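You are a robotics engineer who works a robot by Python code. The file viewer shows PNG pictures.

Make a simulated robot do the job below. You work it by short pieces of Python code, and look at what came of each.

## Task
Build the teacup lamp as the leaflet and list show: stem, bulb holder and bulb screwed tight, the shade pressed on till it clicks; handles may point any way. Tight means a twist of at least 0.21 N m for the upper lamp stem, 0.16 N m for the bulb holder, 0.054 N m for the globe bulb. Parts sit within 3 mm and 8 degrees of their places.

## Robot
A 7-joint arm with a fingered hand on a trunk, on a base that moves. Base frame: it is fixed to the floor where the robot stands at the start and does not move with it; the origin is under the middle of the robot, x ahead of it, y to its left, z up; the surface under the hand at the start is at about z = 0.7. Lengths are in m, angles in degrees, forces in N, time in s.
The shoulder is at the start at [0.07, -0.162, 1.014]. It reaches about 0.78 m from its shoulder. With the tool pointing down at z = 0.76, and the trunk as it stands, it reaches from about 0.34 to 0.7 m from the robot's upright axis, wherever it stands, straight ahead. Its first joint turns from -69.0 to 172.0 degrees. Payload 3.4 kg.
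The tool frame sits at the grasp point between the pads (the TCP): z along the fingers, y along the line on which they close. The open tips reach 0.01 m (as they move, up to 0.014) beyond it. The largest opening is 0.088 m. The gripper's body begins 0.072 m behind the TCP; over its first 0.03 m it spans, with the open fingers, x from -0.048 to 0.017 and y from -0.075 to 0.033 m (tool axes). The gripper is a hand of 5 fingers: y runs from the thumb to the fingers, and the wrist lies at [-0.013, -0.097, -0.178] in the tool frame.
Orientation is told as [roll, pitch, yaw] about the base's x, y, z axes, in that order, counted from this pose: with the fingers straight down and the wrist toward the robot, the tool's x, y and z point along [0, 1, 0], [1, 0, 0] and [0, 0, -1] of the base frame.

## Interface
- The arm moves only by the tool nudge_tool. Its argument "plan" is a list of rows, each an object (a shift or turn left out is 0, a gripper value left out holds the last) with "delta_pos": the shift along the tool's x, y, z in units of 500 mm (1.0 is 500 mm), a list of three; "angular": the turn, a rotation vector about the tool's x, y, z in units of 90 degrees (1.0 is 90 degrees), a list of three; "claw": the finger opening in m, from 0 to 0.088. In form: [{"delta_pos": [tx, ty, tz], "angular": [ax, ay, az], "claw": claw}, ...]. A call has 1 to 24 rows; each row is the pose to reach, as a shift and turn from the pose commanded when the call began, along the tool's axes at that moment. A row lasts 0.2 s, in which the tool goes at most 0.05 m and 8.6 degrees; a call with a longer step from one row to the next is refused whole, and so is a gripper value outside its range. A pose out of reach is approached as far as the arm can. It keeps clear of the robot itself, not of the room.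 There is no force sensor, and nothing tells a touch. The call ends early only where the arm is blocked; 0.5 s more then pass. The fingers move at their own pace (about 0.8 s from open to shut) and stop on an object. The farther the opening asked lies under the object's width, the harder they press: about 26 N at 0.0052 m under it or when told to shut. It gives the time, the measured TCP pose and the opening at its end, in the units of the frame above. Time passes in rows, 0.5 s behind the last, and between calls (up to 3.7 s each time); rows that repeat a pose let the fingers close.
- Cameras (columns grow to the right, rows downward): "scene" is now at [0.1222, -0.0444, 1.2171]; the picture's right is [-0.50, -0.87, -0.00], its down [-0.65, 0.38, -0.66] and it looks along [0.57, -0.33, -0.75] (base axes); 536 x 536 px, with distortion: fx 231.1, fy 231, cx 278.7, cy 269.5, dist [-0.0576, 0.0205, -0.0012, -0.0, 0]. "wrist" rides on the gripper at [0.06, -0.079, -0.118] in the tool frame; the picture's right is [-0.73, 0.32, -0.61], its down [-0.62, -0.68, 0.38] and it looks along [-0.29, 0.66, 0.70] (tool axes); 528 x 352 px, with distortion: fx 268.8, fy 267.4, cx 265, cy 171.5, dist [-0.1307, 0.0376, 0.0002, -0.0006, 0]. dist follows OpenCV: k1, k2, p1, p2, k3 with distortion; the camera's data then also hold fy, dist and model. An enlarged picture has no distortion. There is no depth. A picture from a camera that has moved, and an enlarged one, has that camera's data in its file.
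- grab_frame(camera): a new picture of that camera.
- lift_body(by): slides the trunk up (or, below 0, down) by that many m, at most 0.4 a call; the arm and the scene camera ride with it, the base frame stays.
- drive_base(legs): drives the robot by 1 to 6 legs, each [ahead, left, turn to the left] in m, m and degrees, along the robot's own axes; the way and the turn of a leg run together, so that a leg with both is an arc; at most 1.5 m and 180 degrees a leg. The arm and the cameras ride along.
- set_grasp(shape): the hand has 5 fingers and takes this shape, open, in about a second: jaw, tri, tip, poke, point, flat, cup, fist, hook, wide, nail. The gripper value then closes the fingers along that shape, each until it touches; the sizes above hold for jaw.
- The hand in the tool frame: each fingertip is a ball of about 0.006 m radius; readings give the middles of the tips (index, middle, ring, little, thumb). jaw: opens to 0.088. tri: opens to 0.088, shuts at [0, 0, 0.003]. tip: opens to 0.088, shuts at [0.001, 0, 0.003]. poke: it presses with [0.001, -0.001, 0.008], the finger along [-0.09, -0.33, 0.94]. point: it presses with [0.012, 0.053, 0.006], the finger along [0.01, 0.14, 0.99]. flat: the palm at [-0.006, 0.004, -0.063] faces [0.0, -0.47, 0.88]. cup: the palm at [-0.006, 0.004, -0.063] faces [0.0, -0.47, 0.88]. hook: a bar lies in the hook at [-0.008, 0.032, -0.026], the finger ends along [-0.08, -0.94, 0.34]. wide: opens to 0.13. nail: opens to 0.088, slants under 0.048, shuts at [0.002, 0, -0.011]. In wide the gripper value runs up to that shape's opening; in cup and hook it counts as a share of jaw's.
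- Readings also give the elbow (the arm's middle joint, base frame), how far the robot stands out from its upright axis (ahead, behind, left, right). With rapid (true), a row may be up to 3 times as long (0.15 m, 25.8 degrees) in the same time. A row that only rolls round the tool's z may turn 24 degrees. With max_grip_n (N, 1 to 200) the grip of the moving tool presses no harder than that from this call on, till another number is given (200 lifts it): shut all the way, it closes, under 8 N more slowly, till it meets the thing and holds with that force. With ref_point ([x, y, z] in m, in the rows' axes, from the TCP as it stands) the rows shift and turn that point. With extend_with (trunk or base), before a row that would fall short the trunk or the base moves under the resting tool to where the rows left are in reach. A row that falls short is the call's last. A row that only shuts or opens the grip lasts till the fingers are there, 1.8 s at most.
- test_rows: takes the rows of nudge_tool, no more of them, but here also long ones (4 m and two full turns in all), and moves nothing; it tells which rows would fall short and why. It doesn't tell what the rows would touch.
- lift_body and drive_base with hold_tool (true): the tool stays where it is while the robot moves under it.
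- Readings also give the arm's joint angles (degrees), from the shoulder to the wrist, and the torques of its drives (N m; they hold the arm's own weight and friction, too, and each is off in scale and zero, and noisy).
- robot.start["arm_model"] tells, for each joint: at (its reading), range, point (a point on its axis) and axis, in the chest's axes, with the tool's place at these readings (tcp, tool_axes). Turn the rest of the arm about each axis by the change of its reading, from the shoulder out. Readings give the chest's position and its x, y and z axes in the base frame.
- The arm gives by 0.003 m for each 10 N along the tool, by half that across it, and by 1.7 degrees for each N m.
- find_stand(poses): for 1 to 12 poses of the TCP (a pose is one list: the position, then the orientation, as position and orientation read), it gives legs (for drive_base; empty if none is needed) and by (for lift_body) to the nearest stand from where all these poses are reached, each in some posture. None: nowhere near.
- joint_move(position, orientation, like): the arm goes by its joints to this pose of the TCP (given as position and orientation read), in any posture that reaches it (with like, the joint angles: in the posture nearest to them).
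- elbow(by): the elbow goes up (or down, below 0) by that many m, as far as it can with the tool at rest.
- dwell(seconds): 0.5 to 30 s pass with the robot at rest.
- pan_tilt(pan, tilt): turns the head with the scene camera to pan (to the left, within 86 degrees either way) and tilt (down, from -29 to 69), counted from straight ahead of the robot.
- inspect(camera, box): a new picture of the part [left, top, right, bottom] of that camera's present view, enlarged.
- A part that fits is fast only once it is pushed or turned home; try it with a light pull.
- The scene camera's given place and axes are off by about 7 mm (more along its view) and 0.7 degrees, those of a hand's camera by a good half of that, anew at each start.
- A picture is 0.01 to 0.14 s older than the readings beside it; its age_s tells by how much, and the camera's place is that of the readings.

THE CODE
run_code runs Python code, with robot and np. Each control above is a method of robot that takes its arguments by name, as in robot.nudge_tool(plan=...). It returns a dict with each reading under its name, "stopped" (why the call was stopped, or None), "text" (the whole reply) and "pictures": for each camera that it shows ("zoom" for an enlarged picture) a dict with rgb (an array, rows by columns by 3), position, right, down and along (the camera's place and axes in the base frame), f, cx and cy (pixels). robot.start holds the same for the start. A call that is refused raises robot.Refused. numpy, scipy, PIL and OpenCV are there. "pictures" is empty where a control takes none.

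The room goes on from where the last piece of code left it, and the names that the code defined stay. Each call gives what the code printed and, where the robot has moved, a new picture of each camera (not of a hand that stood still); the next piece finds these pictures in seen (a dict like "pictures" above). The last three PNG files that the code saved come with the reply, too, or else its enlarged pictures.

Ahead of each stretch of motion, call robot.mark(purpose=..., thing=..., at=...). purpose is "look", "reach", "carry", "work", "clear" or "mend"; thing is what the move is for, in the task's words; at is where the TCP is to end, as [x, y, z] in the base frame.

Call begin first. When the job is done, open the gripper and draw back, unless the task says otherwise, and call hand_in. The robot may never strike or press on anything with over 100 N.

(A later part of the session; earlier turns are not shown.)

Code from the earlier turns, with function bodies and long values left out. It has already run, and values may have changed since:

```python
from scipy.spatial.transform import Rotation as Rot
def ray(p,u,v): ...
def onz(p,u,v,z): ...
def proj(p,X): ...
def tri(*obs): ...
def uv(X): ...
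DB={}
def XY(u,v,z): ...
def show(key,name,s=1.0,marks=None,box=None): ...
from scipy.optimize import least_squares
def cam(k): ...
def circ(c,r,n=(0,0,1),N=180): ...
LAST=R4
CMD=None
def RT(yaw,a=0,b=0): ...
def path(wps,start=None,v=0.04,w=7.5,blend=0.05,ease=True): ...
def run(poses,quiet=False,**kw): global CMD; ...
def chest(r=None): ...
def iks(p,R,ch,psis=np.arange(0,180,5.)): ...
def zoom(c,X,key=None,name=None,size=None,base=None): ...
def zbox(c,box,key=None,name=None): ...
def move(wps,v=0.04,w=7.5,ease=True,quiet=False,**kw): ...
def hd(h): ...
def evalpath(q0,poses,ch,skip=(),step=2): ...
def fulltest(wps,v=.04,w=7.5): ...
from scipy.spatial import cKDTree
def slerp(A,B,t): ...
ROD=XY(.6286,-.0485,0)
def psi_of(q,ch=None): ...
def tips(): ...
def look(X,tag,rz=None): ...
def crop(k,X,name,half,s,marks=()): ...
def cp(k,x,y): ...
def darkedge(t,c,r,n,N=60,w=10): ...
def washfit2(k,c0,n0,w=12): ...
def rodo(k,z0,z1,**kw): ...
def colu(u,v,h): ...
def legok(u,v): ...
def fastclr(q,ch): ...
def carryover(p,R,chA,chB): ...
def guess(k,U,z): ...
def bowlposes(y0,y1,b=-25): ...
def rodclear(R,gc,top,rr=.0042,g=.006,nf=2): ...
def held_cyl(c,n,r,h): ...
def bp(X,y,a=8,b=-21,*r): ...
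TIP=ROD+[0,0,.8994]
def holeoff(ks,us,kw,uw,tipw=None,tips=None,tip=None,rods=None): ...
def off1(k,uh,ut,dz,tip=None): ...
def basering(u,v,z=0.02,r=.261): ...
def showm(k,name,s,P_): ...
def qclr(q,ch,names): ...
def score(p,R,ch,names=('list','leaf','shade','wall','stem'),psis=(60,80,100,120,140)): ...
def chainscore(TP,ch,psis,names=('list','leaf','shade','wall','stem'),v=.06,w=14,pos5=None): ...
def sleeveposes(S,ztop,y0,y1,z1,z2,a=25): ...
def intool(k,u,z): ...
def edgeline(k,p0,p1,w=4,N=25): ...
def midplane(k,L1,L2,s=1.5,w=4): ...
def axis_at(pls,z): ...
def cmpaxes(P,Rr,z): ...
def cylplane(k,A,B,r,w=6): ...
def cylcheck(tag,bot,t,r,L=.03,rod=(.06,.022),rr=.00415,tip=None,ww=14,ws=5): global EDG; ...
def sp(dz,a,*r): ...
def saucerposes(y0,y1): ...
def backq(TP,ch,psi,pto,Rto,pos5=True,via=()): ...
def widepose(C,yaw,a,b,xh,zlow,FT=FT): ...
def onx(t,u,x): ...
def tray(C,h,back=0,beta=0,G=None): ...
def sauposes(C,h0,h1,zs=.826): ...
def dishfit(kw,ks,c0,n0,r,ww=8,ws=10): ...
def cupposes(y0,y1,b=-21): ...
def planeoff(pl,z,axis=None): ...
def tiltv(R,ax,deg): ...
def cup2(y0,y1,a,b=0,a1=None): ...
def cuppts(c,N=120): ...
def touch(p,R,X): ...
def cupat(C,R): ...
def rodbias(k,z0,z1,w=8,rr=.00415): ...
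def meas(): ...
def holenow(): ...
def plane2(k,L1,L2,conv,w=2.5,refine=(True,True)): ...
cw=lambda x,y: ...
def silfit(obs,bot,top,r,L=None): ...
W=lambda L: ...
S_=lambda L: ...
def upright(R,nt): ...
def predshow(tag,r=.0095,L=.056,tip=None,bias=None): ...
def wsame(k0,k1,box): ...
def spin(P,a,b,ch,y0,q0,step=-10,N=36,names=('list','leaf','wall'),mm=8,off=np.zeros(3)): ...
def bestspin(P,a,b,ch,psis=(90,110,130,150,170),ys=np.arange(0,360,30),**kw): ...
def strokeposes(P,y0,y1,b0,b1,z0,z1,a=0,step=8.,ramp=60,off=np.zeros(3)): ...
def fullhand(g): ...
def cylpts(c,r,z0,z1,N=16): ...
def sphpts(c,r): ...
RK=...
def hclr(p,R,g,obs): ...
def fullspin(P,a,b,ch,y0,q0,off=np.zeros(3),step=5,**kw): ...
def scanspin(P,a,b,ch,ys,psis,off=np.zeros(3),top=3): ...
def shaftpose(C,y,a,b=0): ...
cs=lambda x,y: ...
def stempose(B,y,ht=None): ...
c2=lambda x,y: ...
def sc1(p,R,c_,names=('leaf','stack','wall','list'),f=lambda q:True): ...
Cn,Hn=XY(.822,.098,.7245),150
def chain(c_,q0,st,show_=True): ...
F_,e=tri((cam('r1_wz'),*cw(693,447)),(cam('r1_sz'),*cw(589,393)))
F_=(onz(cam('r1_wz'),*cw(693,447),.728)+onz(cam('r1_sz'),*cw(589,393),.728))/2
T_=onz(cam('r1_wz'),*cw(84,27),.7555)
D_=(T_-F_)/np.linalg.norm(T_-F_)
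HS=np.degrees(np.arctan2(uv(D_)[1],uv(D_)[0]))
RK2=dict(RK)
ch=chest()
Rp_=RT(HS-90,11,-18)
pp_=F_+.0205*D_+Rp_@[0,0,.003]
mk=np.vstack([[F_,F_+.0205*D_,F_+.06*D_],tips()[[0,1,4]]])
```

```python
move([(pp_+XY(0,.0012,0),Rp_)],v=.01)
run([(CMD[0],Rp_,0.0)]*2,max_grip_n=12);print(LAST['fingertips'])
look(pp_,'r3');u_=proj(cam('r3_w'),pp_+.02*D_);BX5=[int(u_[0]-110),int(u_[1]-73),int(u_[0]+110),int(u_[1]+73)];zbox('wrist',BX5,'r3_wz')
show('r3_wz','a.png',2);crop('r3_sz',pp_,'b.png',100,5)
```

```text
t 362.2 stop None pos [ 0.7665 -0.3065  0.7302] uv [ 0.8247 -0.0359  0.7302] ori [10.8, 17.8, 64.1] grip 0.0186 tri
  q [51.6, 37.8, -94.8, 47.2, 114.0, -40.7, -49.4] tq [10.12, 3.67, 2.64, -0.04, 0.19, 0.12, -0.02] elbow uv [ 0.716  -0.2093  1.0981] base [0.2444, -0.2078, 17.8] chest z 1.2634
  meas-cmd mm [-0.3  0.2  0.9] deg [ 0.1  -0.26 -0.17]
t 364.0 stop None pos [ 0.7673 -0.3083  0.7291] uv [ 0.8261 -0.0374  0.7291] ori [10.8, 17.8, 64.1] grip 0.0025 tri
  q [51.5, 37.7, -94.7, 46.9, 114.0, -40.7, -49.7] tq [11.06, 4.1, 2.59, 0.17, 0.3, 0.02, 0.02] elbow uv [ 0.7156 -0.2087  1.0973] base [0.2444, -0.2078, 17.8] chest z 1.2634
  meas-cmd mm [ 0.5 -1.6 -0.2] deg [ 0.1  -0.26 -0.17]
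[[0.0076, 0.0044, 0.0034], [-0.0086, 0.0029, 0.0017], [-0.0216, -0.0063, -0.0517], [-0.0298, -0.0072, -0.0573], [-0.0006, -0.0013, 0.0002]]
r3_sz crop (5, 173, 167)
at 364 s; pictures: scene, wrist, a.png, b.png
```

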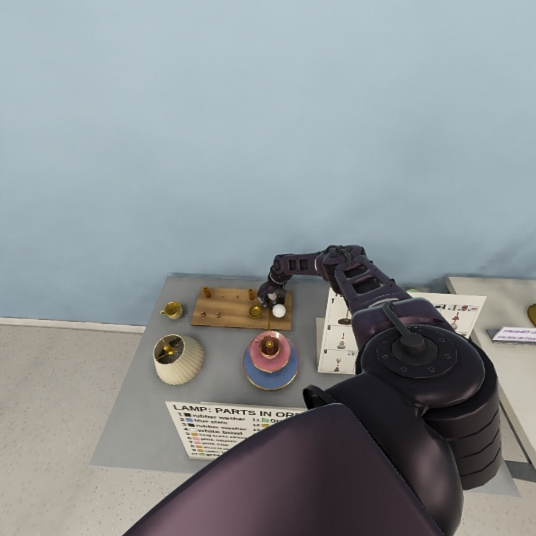

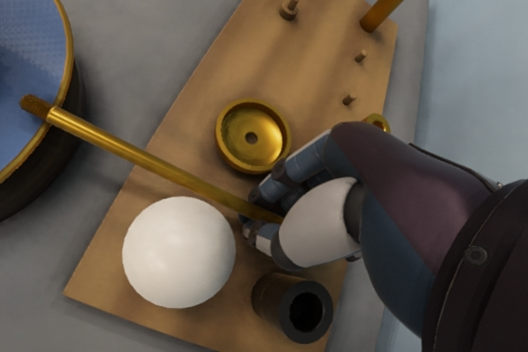

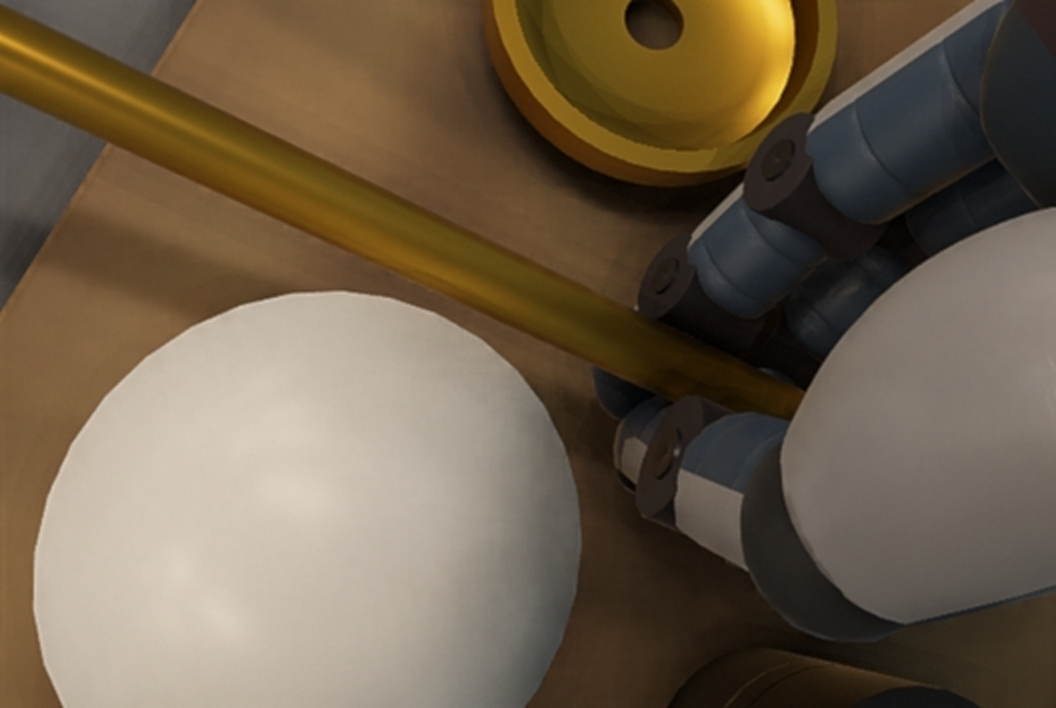

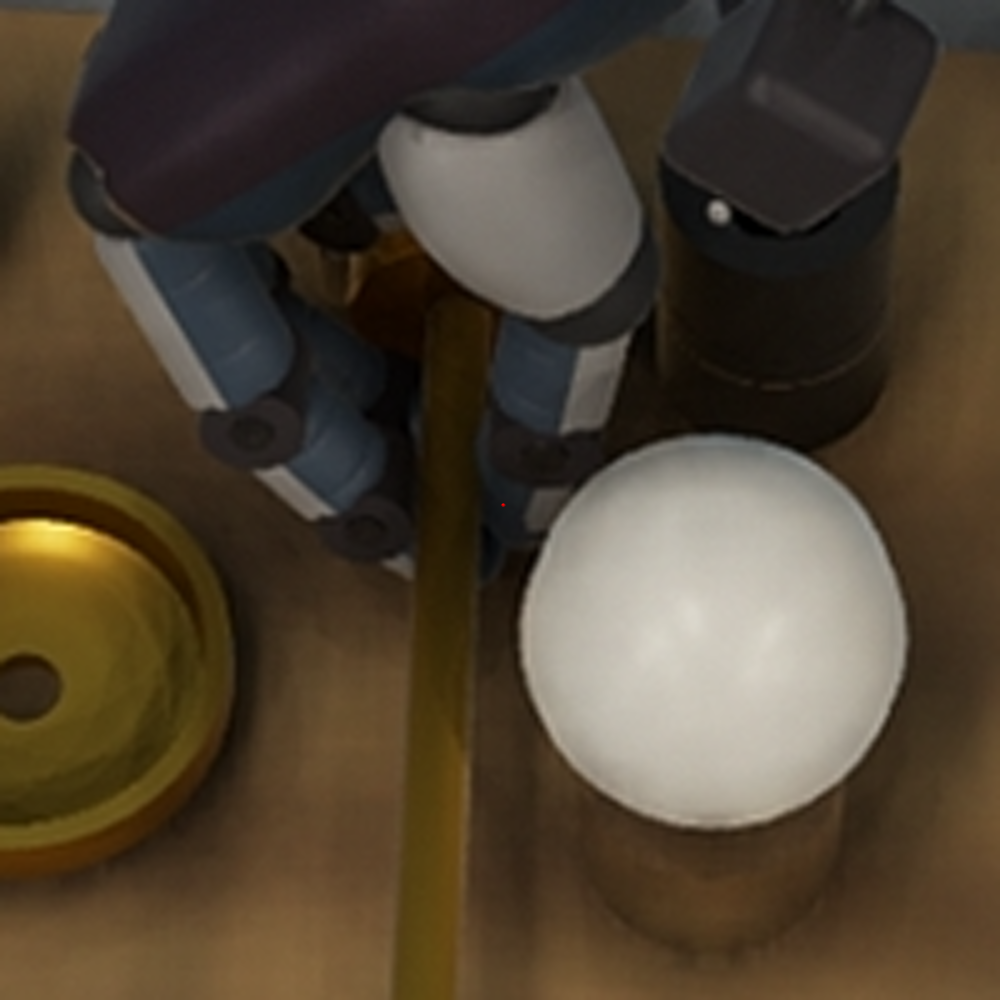

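```python
zbox('wrist',[0,60,300,260],'r3_wa')
move([(CMD[0]+[0,0,.012],Rp_)],v=.005);print(LAST['fingertips'])
look(pp_,'r4');zbox('wrist',[0,60,300,260],'r4_wa')
show('r3_wa','a.png',2);show('r4_wa','b.png',2);crop('r4_sz',pp_,'c.png',100,5)
```

```text
t 365.5 stop None pos [ 0.7676 -0.3063  0.7419] uv [ 0.8257 -0.0354  0.7419] ori [10.8, 17.8, 64.1] grip 0.0005 tri
  q [54.4, 39.9, -98.6, 52.0, 114.3, -39.4, -46.2] tq [10.45, 3.7, 3.29, -0.21, 0.26, -0.07, -0.05] elbow uv [ 0.7226 -0.2164  1.1119] base [0.2444, -0.2078, 17.8] chest z 1.2634
  meas-cmd mm [0.8 0.4 0.6] deg [ 0.1  -0.26 -0.17]
[[0.007, 0.0029, 0.0027], [-0.0067, 0.0019, 0.002], [-0.021, -0.0041, -0.0547], [-0.0308, -0.0047, -0.0597], [0.0014, -0.0015, 0.0006]]
r4_sz crop (5, 173, 167)
at 365 s; pictures: scene, wrist, a.png, b.png, c.png
```

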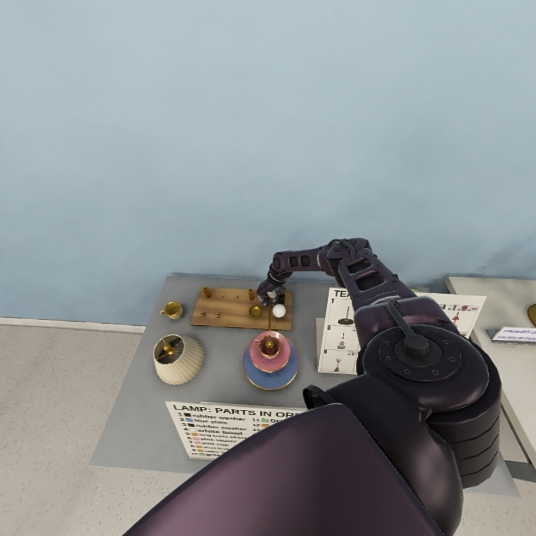

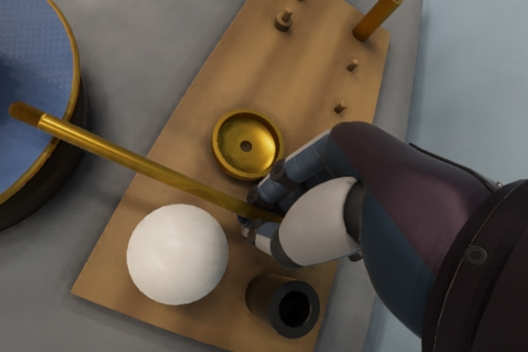

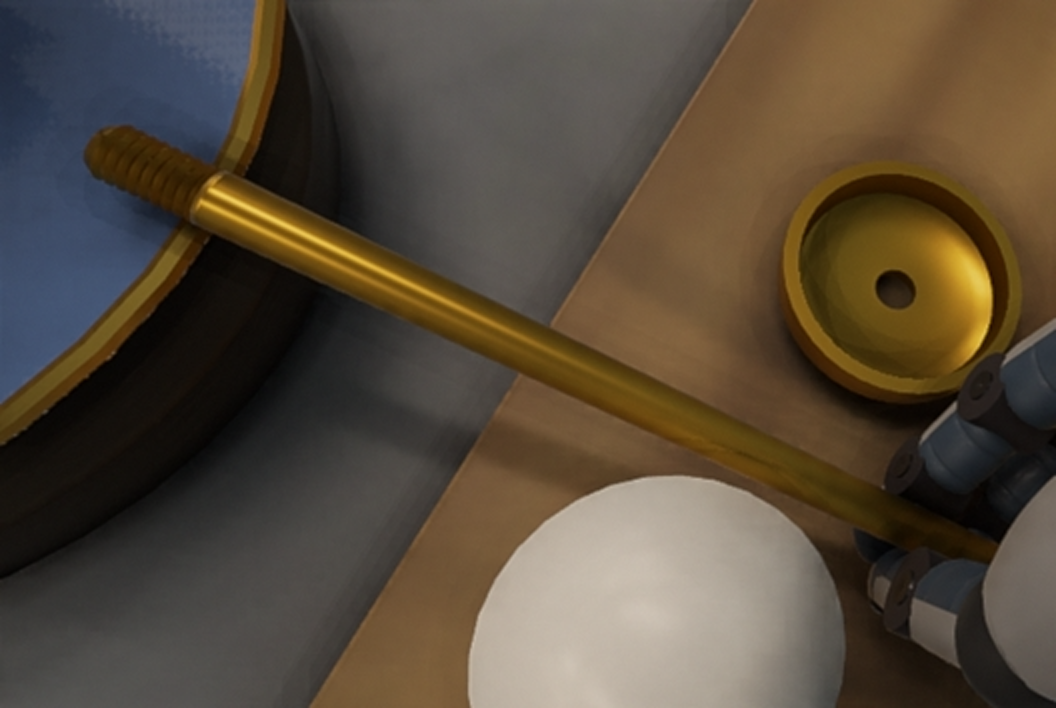

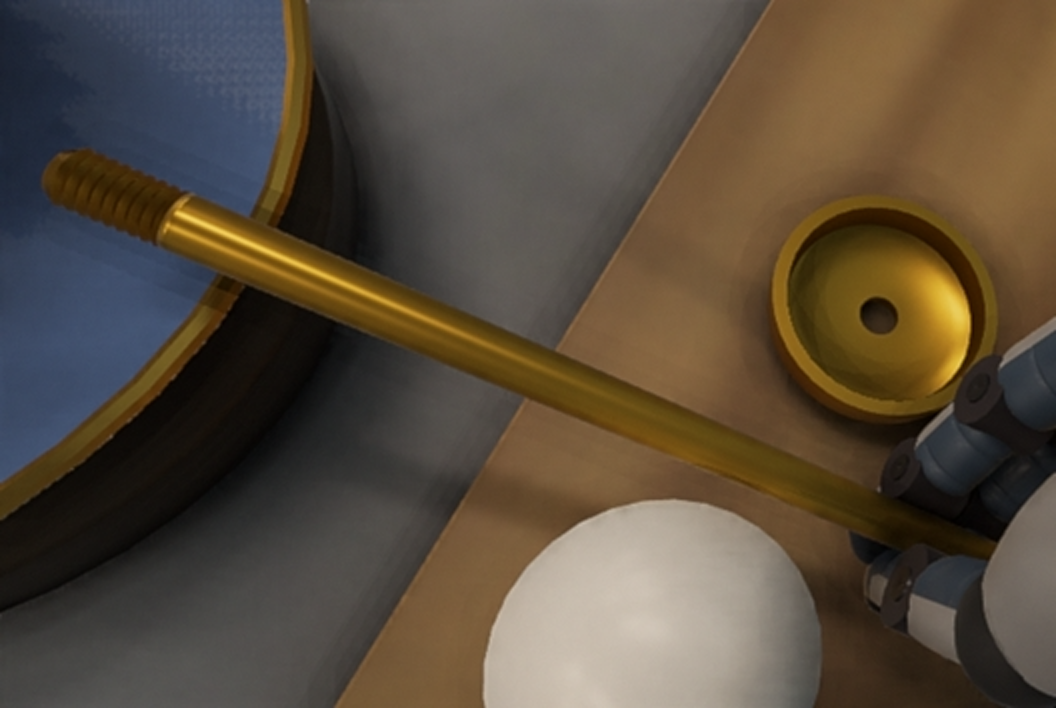

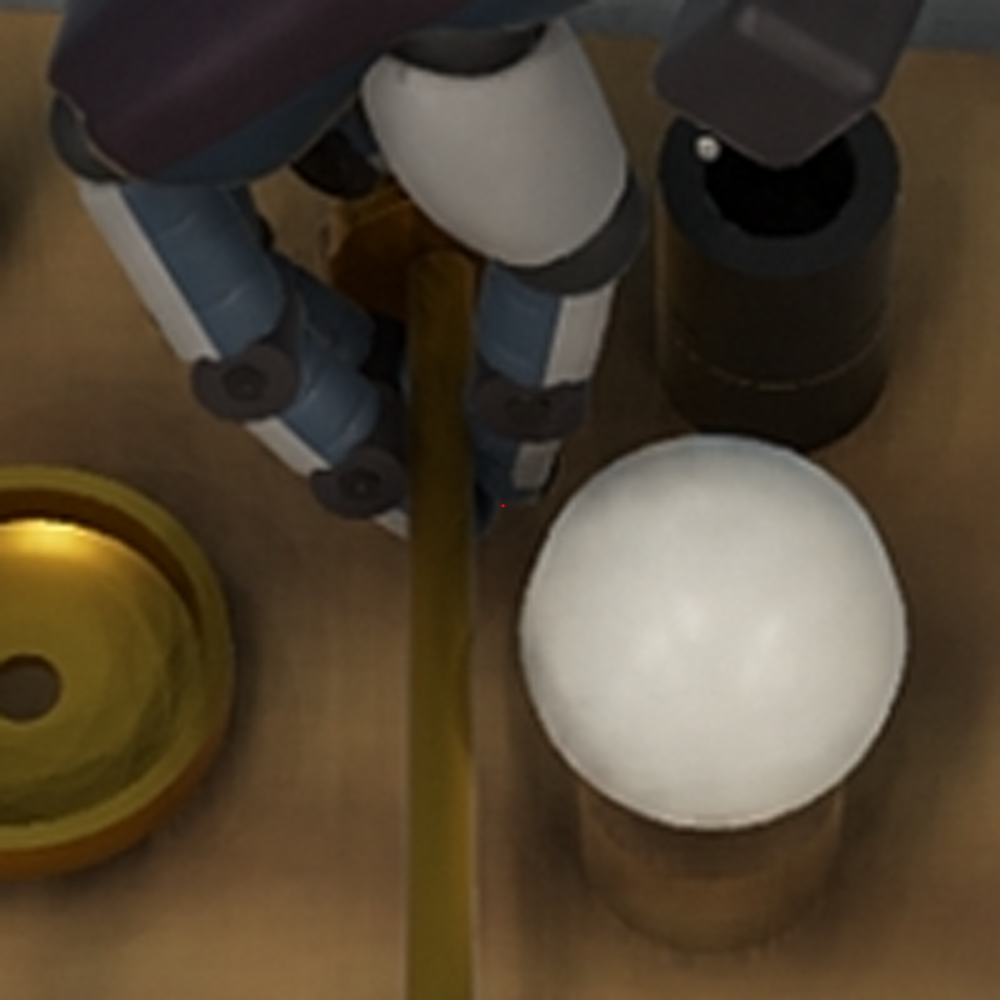

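```python
def stemfit(obs,F0,D0):
    """obs: (key,pixel,s) points on the axis; s None = anywhere on the axis"""
    def un(x): return x[:3],np.array([np.cos(x[3])*np.cos(x[4]),np.sin(x[3])*np.cos(x[4]),np.sin(x[4])])
    def res(x):
        F,D=un(x);o=[]
        for k,u,s in obs:
            p,d=ray(cam(k),*u)
            if s is None: m=np.cross(d,D);o.append((p-F)@m/np.linalg.norm(m))
            else: o+=list(np.cross(F+s*D-p,d))
        return np.array(o)*1000
    f=least_squares(res,np.r_[F0,np.arctan2(D0[1],D0[0]),np.arcsin(D0[2])],x_scale=[.001]*3+[.01]*2);F,D=un(f.x)
    print('face',uv(F).round(4),'heading %.1f pitch %.1f'%(np.degrees(np.arctan2(uv(D)[1],uv(D)[0])),np.degrees(np.arcsin(D[2]))),'rms %.2f'%np.sqrt(np.mean(f.fun**2)));return F,D
cs=lambda x,y:cp('r4_sz',x,y)
F_,D_=stemfit([('r4_sz',cs(441,275),0),('r4_sz',cs(440,980),None),('r4_wa',cw(175,220),.133),('r4_wa',cw(860,510),None)],F_+[0,0,.015],D_)
pm,Rm=meas();FT=Rm.T@(F_-pm);DT=Rm.T@D_;print(FT.round(4),DT.round(3),'at x=0',(FT-DT*FT[0]/DT[0]).round(4))
HELD=np.vstack([FT+DT*s for s in np.linspace(0,.146,15)]+[circ(FT-s*DT,.0142,DT,N=12) for s in (0,.02)])
def lying(C,H,pitch,b):
    """pose that puts the coupling's middle at C, the stem at heading H and pitch"""
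    R=RT(H-90,pitch,b);d=R@DT;t=hd(H)*np.cos(np.radians(pitch))+[0,0,np.sin(np.radians(pitch))];ax=np.cross(d,t)
    R=Rot.from_rotvec(ax/np.linalg.norm(ax)*np.arcsin(np.linalg.norm(ax))).as_matrix()@R;return C-R@(FT-.01*DT),R
wp=[lying(XY(.853,-.024,.775),172,4,-16),lying(XY(.842,.025,.795),158,-1,-14),lying(XY(.824,.092,.775),150,-2,-8),lying(Cn+[0,0,.012],150,-2,-6)]
for p,R,_ in path(wp,v=.025,w=4):
    o=hclr(p,R,.003,RK);X=p+HELD@R.T;h={k:cKDTree(v).query(X)[0].min() for k,v in RK.items()};k=min(o,key=o.get);k2=min(h,key=h.get);print(uv(p).round(3),k,round(o[k],3),k2,round(h[k2],3))
print(evalpath(LAST['joint angles'],path(wp),chest(),skip=('stem','bulb','sl','plate','stack'))[1:],fulltest(wp))
```

```text
face [ 0.8436 -0.0295  0.7523] heading -175.5 pitch 7.5 rms 0.49
[-0.0145  0.0044 -0.0153] [ 0.968 -0.221  0.117] at x=0 [ 0.      0.0011 -0.0135]
[ 0.825 -0.035  0.743] bulb 0.01 bulb 0.01
[ 0.825 -0.033  0.748] bulb 0.01 holder 0.014
[ 0.825 -0.029  0.755] bulb 0.011 holder 0.015
[ 0.825 -0.025  0.761] bulb 0.015 holder 0.021
[ 0.823 -0.015  0.767] bulb 0.022 holder 0.03
[ 0.821 -0.001  0.772] sl 0.028 sl 0.029
[0.819 0.013 0.776] sl 0.028 sl 0.023
[0.816 0.029 0.779] sl 0.027 sl 0.019
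[0.812 0.048 0.776] sl 0.029 sl 0.014
[0.807 0.071 0.77 ] sl 0.037 sl 0.021
[0.802 0.092 0.761] floor 0.04 sl 0.035
[0.799 0.104 0.745] floor 0.024 pegs 0.038
[0.798 0.108 0.729] floor 0.008 pegs 0.028
[0.798 0.109 0.722] floor 0.001 pegs 0.024
(29, (0.027, 'shade', 'held'), np.float64(0.0001)) every row is in reach
at 365 s; pictures: scene, wrist
```

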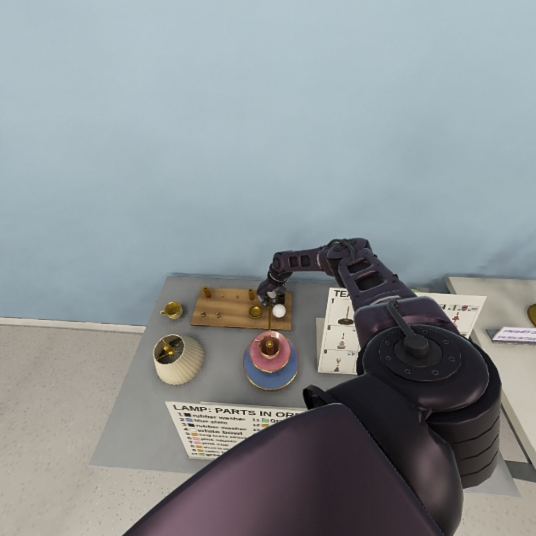

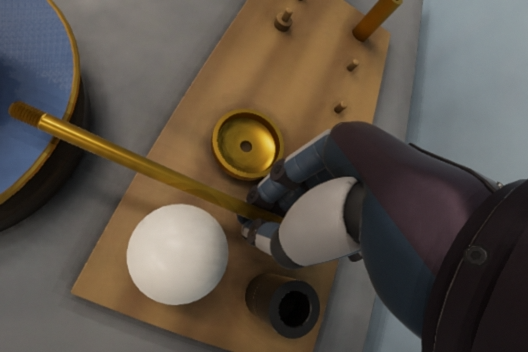

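```python
wp[-1]=(wp[-1][0]+[0,0,.0015],wp[-1][1],None,.012)
robot.mark(purpose='mend',thing='upper lamp stem',at=[float(x) for x in wp[-1][0]])
move(wp,v=.022,w=3.5);print(LAST['fingertips'])
look(Cn+.04*hd(150),'r5');zbox('wrist',[0,60,300,260],'r5_wa')
show('r5_wa','a.png',2);show('r5_sz','b.png',2)
```

```text
t 369.2 stop None pos [ 0.7884 -0.1601  0.7265] uv [0.797  0.1095 0.7265] ori [3.6, 6.4, 27.6] grip 0.0001 tri
  q [55.9, 26.3, -106.8, 61.1, 37.3, -25.9, 67.0] tq [11.17, 1.17, 3.57, 0.36, -0.24, 0.37, -0.01] elbow uv [ 0.7113 -0.1457  1.0901] base [0.2444, -0.2078, 17.8] chest z 1.261
  meas-cmd mm [-0.9  0.6  2.7] deg [ 0.02  0.3  -0.04]
[[0.0087, 0.0032, 0.0024], [-0.0067, 0.0019, 0.002], [-0.021, -0.0041, -0.0547], [-0.0308, -0.0047, -0.0597], [0.0014, -0.0015, 0.0006]]
at 369 s; pictures: scene, wrist, a.png, b.png
```

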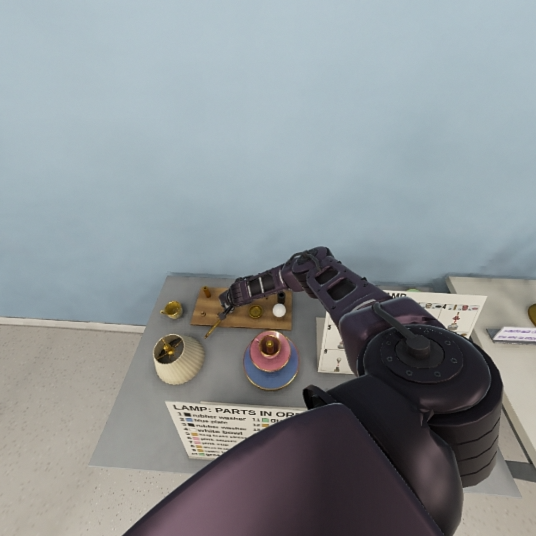

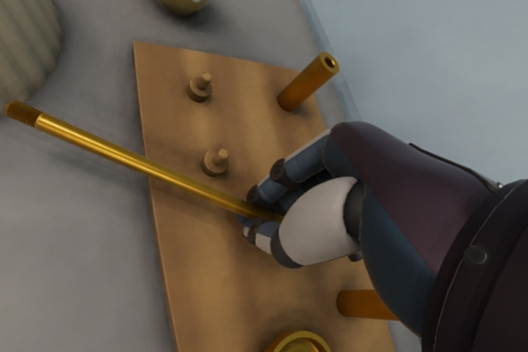

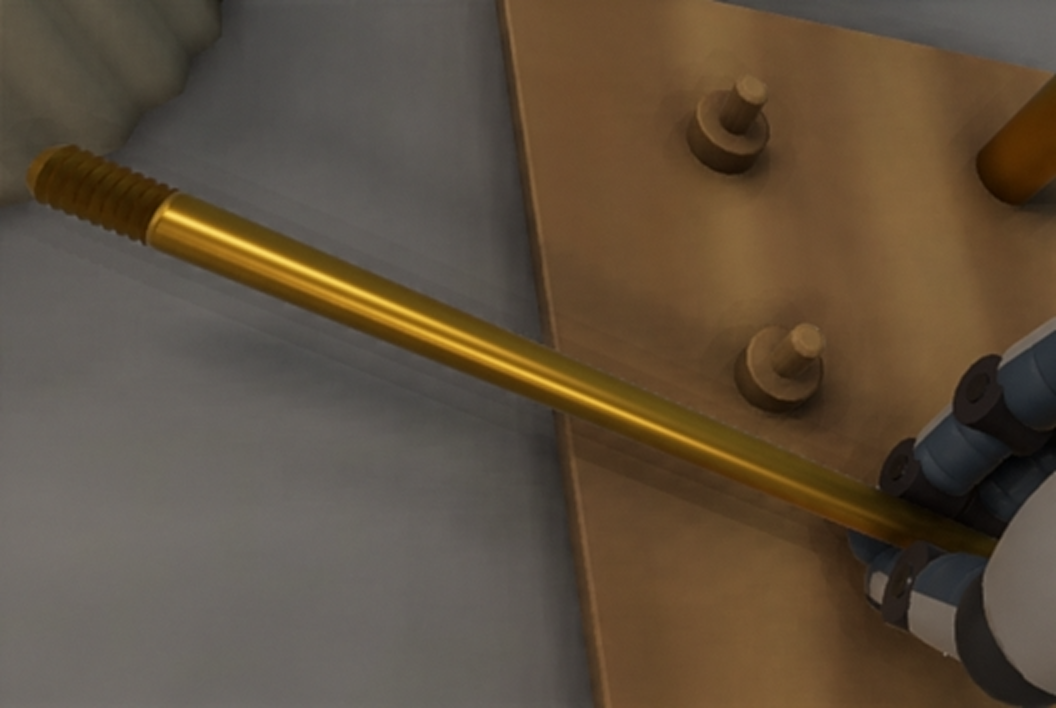

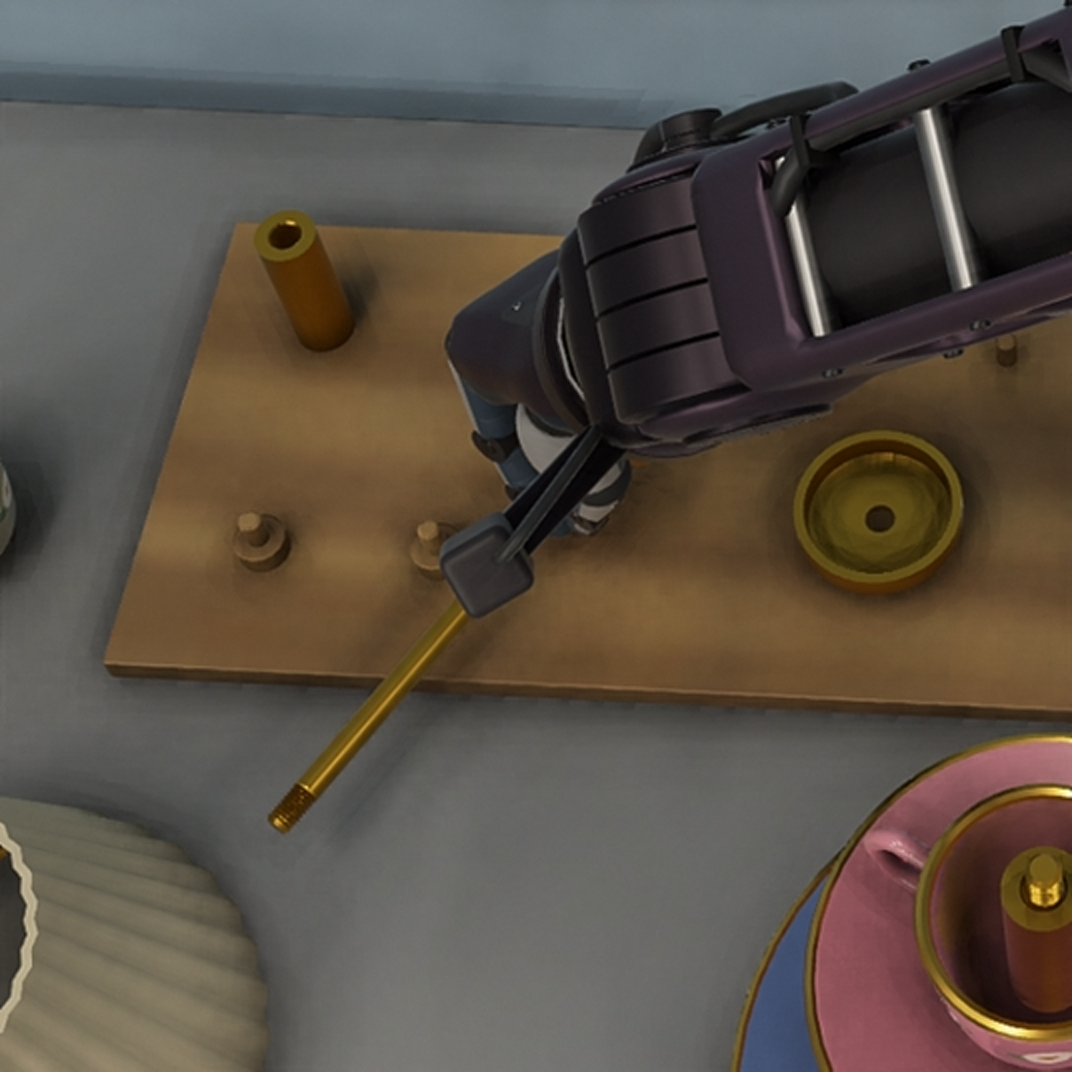

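```python
p_=CMD[0]+[0,0,-.0035];R_=CMD[1];HELD=None
run([(p_,R_,None),(p_,R_,None),(p_,R_,.004),(p_,R_,.009),(p_+[0,0,.001],R_,.02)],quiet=True)
move([(p_+[0,0,.018],RT(58,-12,-6),.046)],v=.012,w=5,max_grip_n=200)
look(Cn+.03*hd(150),'r6');zoom('wrist',Cn+.03*hd(150),'r6_wz',base=DB['r6_w'],size=300)
show('r6_wz','a.png',2);show('r6_sz','b.png',2)
```

```text
t 372.6 stop None pos [ 0.7906 -0.1601  0.7398] uv [0.7991 0.1102 0.7398] ori [-12.2, 5.9, 38.8] grip 0.0464 tri
  q [58.5, 25.2, -109.9, 67.7, 26.0, -36.9, 62.6] tq [11.82, 0.91, 2.6, 0.84, -0.27, -0.01, -0.05] elbow uv [ 0.7121 -0.1398  1.1007] base [0.2444, -0.2078, 17.8] chest z 1.2611
  meas-cmd mm [1.3 0.6 1.5] deg [-0.09 -0.2   0.12]
at 373 s; pictures: scene, wrist, a.png, b.png
```

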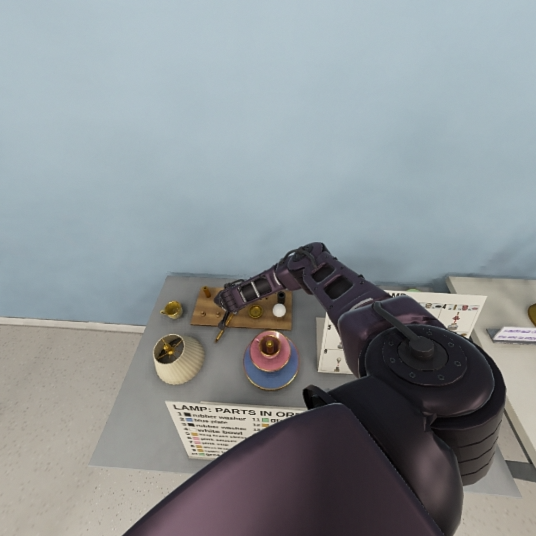

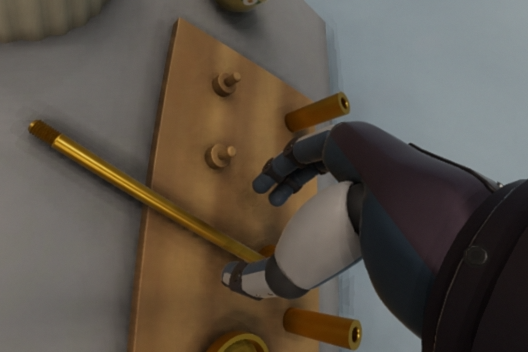

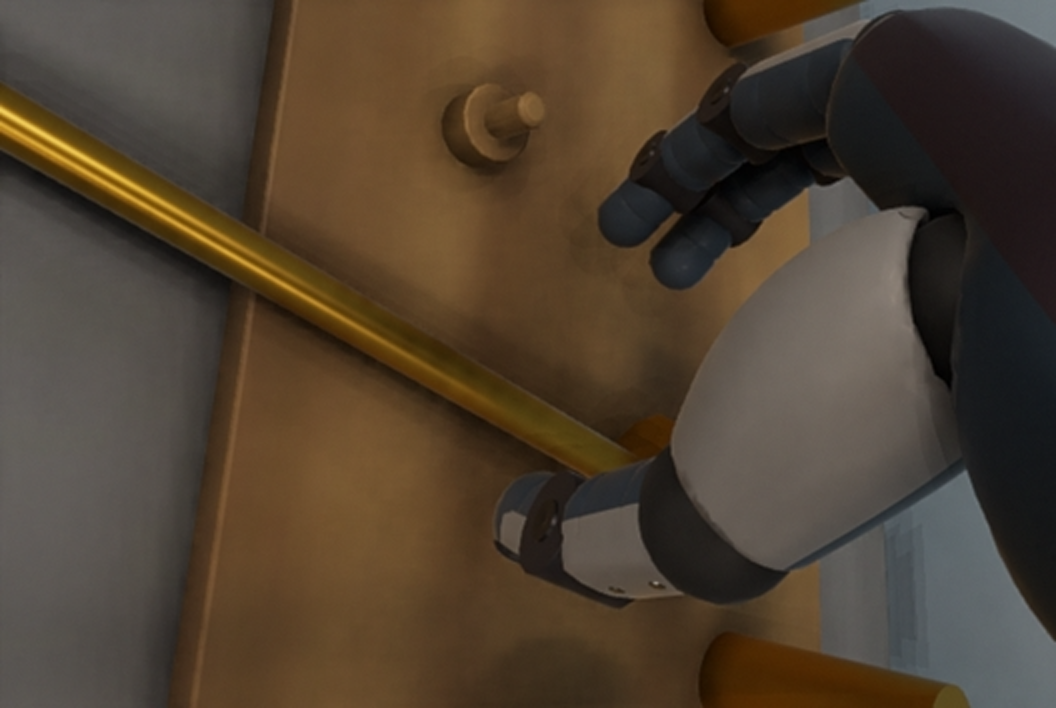

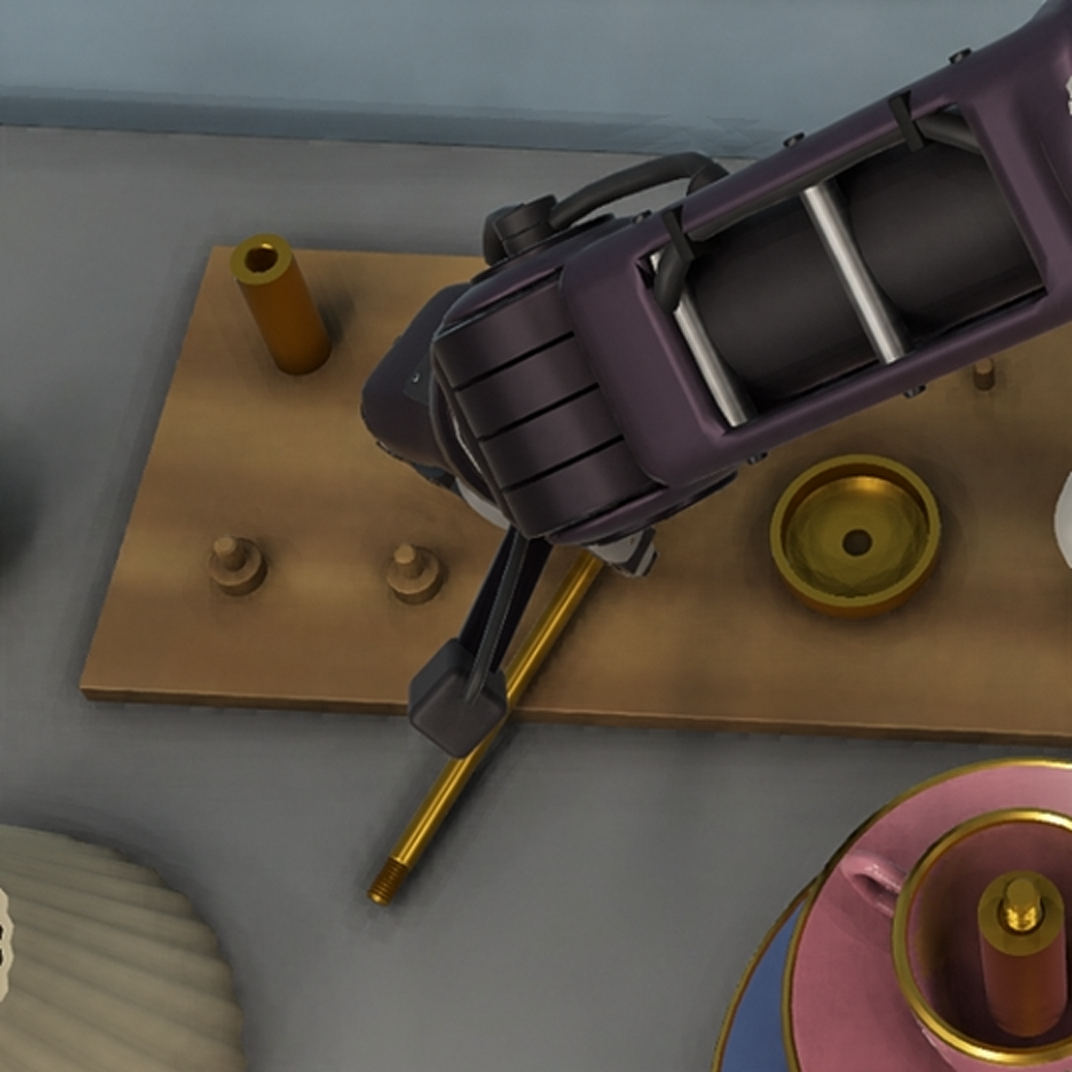

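```python
E_=onz(cam('r6_wz'),*cw(247,258),.7142);print('edge',uv(E_))
for z in (.706,.708): print('thread start',uv(onz(cam('r6_sz'),*cw(397,862),z)),uv(onz(cam('r6_w'),53,139,z)))
F_,D_=stemfit([('r6_sz',cw(397,862),.133),('r6_sz',cw(590,565),None),('r6_w',(53,139),.133),('r6_wz',cw(20,133),None),('r6_wz',cw(610,465),None)],Cn+.01*hd(155),hd(155))
T_=(onz(cam('r6_sz'),*cw(397,862),.7072)+onz(cam('r6_w'),53,139,.7072))/2;M_=onz(cam('r6_wz'),*cw(610,465),.7225);D_=(T_-M_)/np.linalg.norm(T_-M_);F_=T_-.133*D_
Hn=np.degrees(np.arctan2(uv(D_)[1],uv(D_)[0]));print('face',uv(F_),Hn,np.degrees(np.arcsin(D_[2])));Cn=F_-.0102*D_
ch=chest();RK['pegs']=np.vstack([cylpts(XY(.866,v,0),.0036,.71,.721,N=8) for v in (-.0134,.0985,.1545)]+[cylpts(XY(.785,v,0),.009,.71,.73,N=8) for v in (.155,.21)])
for dy in (0,-8):
  for a,b in ((-57,-6),(-52,-6),(-52,-12),(-47,-8),(-47,-14)):
    R=RT(Hn-90+dy,a,b);p=Cn+[0,0,.001];o=hclr(p,R,.042,RK);print(dy,a,b,{k:round(v,3) for k,v in o.items() if v<.025},[(int(psi),round(m),round(qclr(q,ch,('stack','leaf')),3)) for psi,q,m in iks(p,R,ch,(90,105,120)) if q[1]<88 and q[0]>0 and abs(q[4])<90])
```

```text
edge [0.7429 0.1215 0.7142]
thread start [0.6992 0.1434 0.706 ] [0.6957 0.1424 0.706 ]
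thread start [0.6985 0.1428 0.708 ] [0.6957 0.1418 0.708 ]
face [0.8189 0.0908 0.7158] heading 158.5 pitch 0.4 rms 0.31
face [0.818  0.0891 0.7227] 156.11520828907163 -6.694992383700847
0 -57 -6 {'col': 0.008, 'pegs': 0.013, 'stack': 0.006, 'floor': -0.001} [(90, 20, np.float64(-0.004)), (105, 19, np.float64(0.002)), (120, 16, np.float64(0.002))]
0 -52 -6 {'col': 0.008, 'pegs': 0.013, 'stack': 0.011, 'floor': -0.0} [(90, 22, np.float64(0.003)), (105, 21, np.float64(0.007)), (120, 17, np.float64(0.007))]
0 -52 -12 {'col': 0.01, 'pegs': 0.012, 'stack': 0.019, 'floor': -0.003} [(90, 23, np.float64(0.015)), (105, 22, np.float64(0.015)), (120, 17, np.float64(0.015))]
0 -47 -8 {'col': 0.009, 'pegs': 0.012, 'stack': 0.021, 'floor': -0.001} [(90, 25, np.float64(0.016)), (105, 25, np.float64(0.017)), (120, 18, np.float64(0.017))]
0 -47 -14 {'col': 0.011, 'pegs': 0.011, 'floor': -0.004} [(90, 25, np.float64(0.028)), (105, 26, np.float64(0.028)), (120, 18, np.float64(0.028))]
-8 -57 -6 {'col': 0.009, 'pegs': 0.01, 'floor': -0.001} [(90, 17, np.float64(0.011)), (105, 16, np.float64(0.02)), (120, 15, np.float64(0.024))]
-8 -52 -6 {'col': 0.009, 'pegs': 0.01, 'floor': -0.0} [(90, 18, np.float64(0.017)), (105, 18, np.float64(0.024)), (120, 16, np.float64(0.028))]
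-8 -52 -12 {'col': 0.01, 'pegs': 0.009, 'floor': -0.003} [(90, 19, np.float64(0.03)), (105, 20, np.float64(0.035)), (120, 16, np.float64(0.035))]
-8 -47 -8 {'col': 0.009, 'pegs': 0.009, 'floor': -0.001} [(90, 21, np.float64(0.027)), (105, 21, np.float64(0.035)), (120, 17, np.float64(0.036))]
-8 -47 -14 {'col': 0.011, 'pegs': 0.008, 'floor': -0.004} [(90, 22, np.float64(0.041)), (105, 23, np.float64(0.045)), (120, 17, np.float64(0.045))]
at 373 s; pictures: none, as the robot has not moved
```

```python
Rc_=RT(Hn-90-5,-53,-8);pc_=Cn+.003*D_+[0,0,.002]
RK2=dict(RK);RK2['stem']=np.vstack([circ(F_-s*D_,r,D_,N=24) for s in (0,.007,.014,.0205) for r in (.0142,.009)]+[circ(F_+s*D_,.004,D_,N=8) for s in np.arange(0,.146,.005)])
wp=[(pc_+[0,0,.03]+.008*D_,slerp(CMD[1],Rc_,.7),.046),(pc_+[0,0,.018],Rc_,.046)]
for p,R,_ in path(wp+[(pc_,Rc_)],v=.02,w=6):
    o=hclr(p,R,.046,RK2);print(uv(p).round(3),{k:round(v,3) for k,v in o.items() if v<.02})
Q,mg,w,e=evalpath(LAST['joint angles'],path(wp+[(pc_,Rc_)]),ch,skip=('stem','sl'));print(mg,w,Q[-1].round(),psi_of(Q[-1]))
```

```text
[0.799 0.108 0.739] {'pegs': 0.017, 'stem': 0.018, 'floor': 0.016}
[0.802 0.105 0.742] {'stem': 0.019, 'floor': 0.018}
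[0.806 0.101 0.745] {'stem': 0.019}
[0.81  0.097 0.748] {'stem': 0.019}
[0.814 0.093 0.751] {'stem': 0.016}
[0.817 0.09  0.752] {'stem': 0.015}
[0.821 0.088 0.749] {'stem': 0.012}
[0.823 0.087 0.74 ] {'col': 0.02, 'stem': 0.009, 'floor': 0.014}
[0.825 0.086 0.731] {'col': 0.012, 'pegs': 0.016, 'stem': 0.008, 'floor': 0.004}
[0.825 0.086 0.726] {'col': 0.009, 'pegs': 0.013, 'stem': 0.009, 'floor': -0.001}
17 (0.022, 'plate', 'cam') [  52.   10. -121.   52.    6.  -62.   61.] 110.0
at 373 s; pictures: none, as the robot has not moved
```

```python
robot.mark(purpose='reach',thing='upper lamp stem',at=[float(x) for x in pc_])
move(wp,v=.02,w=6)
look(Cn,'r7');zoom('wrist',Cn+.01*D_,'r7_wz',base=DB['r7_w'],size=200)
mk=np.vstack([circ(F_,.0142,D_,N=12),circ(F_-.0205*D_,.0142,D_,N=12),[F_+.05*D_]])
show('r7_wz','a.png',2,marks=proj(cam('r7_wz'),mk));crop('r7_sz',Cn,'b.png',125,4,marks=proj(cam('r7_sz'),mk))
```

```text
t 374.9 stop None pos [ 0.807  -0.1902  0.7451] uv [0.8245 0.0872 0.7451] ori [-53.1, 8.1, 41.6] grip 0.0464 tri
  q [55.3, 13.0, -121.0, 60.0, 6.8, -66.5, 60.1] tq [10.63, -0.47, 2.18, -0.11, -0.35, -0.47, -0.01] elbow uv [ 0.677  -0.0869  1.0746] base [0.2444, -0.2078, 17.8] chest z 1.26
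  meas-cmd mm [0.3 1.  1.6] deg [-0.14  0.01 -0.2 ]
r7_sz crop (4, 150, 142)
at 375 s; pictures: scene, wrist, a.png, b.png
```

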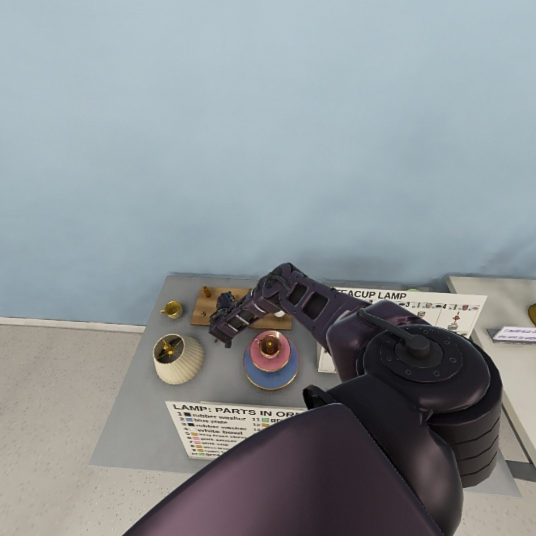

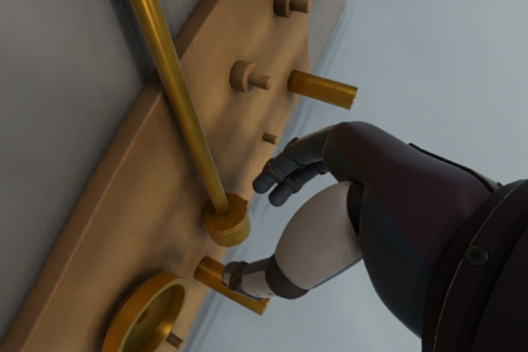

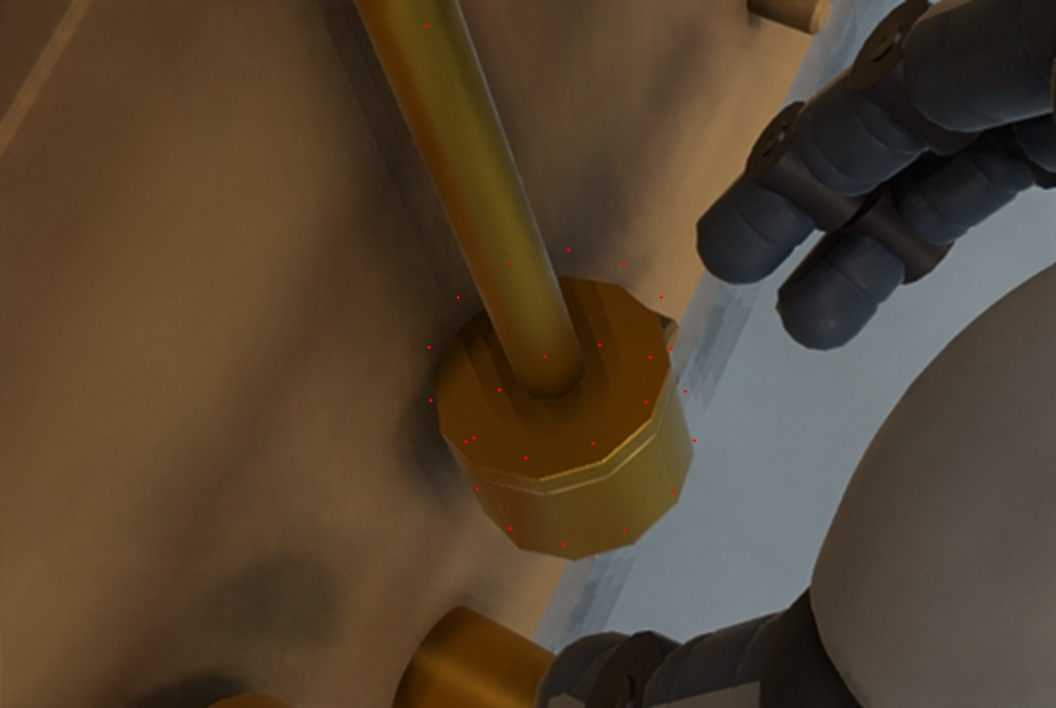

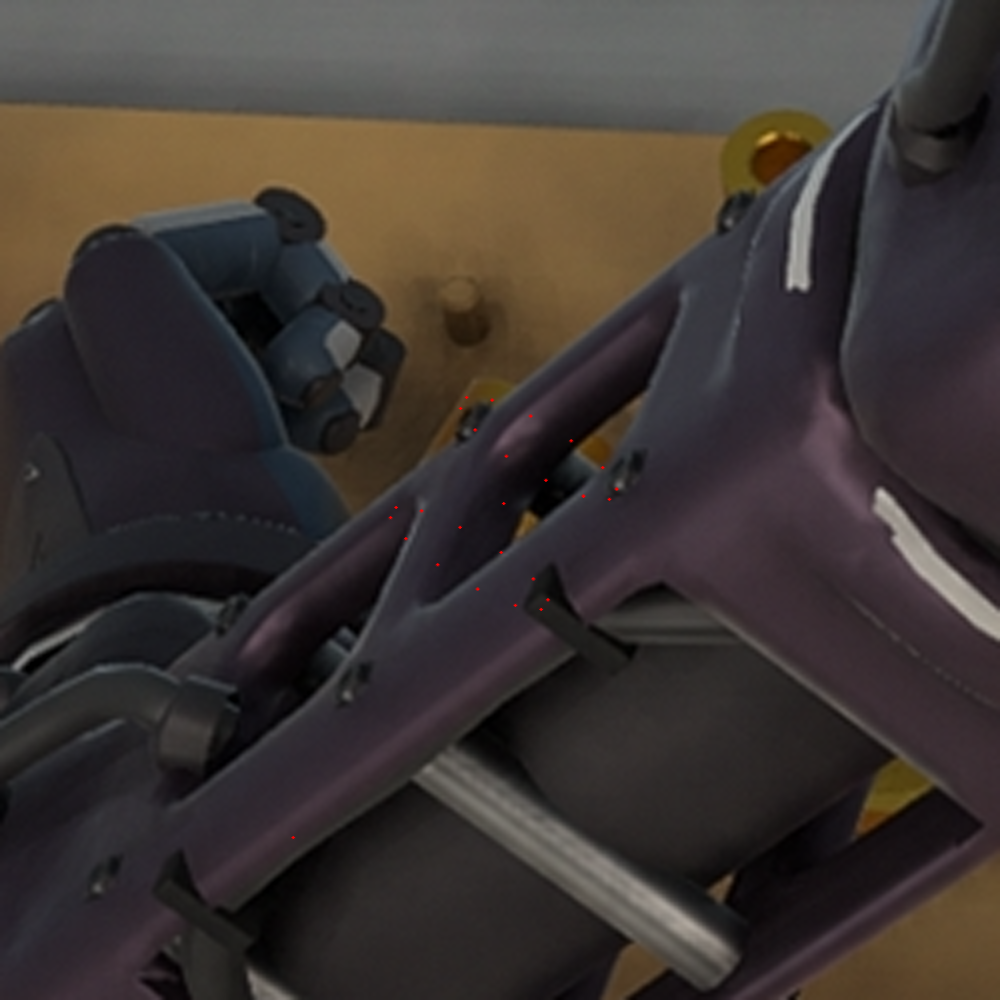

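```python
F_=F_-.003*D_;Cn=Cn-.003*D_;pc_=Cn+.003*D_+[0,0,.0015]
move([(pc_,Rc_,.046)],v=.01)
run([(CMD[0],Rc_,0.0)]*2,max_grip_n=14);print(LAST['fingertips'])
look(Cn,'r8');BX6=[120,20,400,300];zbox('wrist',[130,90,360,290],'r8_wz')
mk=np.vstack([circ(F_,.0142,D_,N=12),circ(F_-.0205*D_,.0142,D_,N=12),[F_+.05*D_]])
show('r8_wz','a.png',2,marks=proj(cam('r8_wz'),mk))
```

```text
t 376.0 stop None pos [ 0.8083 -0.1925  0.7281] uv [0.8265 0.0855 0.7281] ori [-53.1, 8.0, 41.6] grip 0.0464 tri
  q [51.6, 11.3, -118.4, 52.8, 4.1, -62.6, 59.5] tq [9.03, -0.02, 1.78, -0.01, -0.1, -0.11, 0.04] elbow uv [ 0.6596 -0.089   1.0599] base [0.2444, -0.2078, 17.8] chest z 1.2606
  meas-cmd mm [-0.6  0.7  2.7] deg [-0.07 -0.07 -0.2 ]
t 377.8 stop None pos [ 0.8089 -0.1921  0.7265] uv [0.8269 0.086  0.7265] ori [-52.9, 8.1, 41.7] grip 0.0216 tri
  q [51.6, 11.3, -118.4, 52.8, 4.2, -62.5, 59.5] tq [11.05, 0.28, 1.94, -0.04, -0.33, -0.27, -0.01] elbow uv [ 0.6603 -0.0894  1.0595] base [0.2444, -0.2078, 17.8] chest z 1.2605
  meas-cmd mm [0.  1.1 1.1] deg [ 0.01  0.14 -0.13]
[[0.0076, 0.0157, 0.0031], [-0.0071, 0.0158, 0.0042], [-0.0213, -0.006, -0.0486], [-0.03, -0.0064, -0.0536], [-0.0005, -0.0191, 0.002]]
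at 378 s; pictures: scene, wrist, a.png
```

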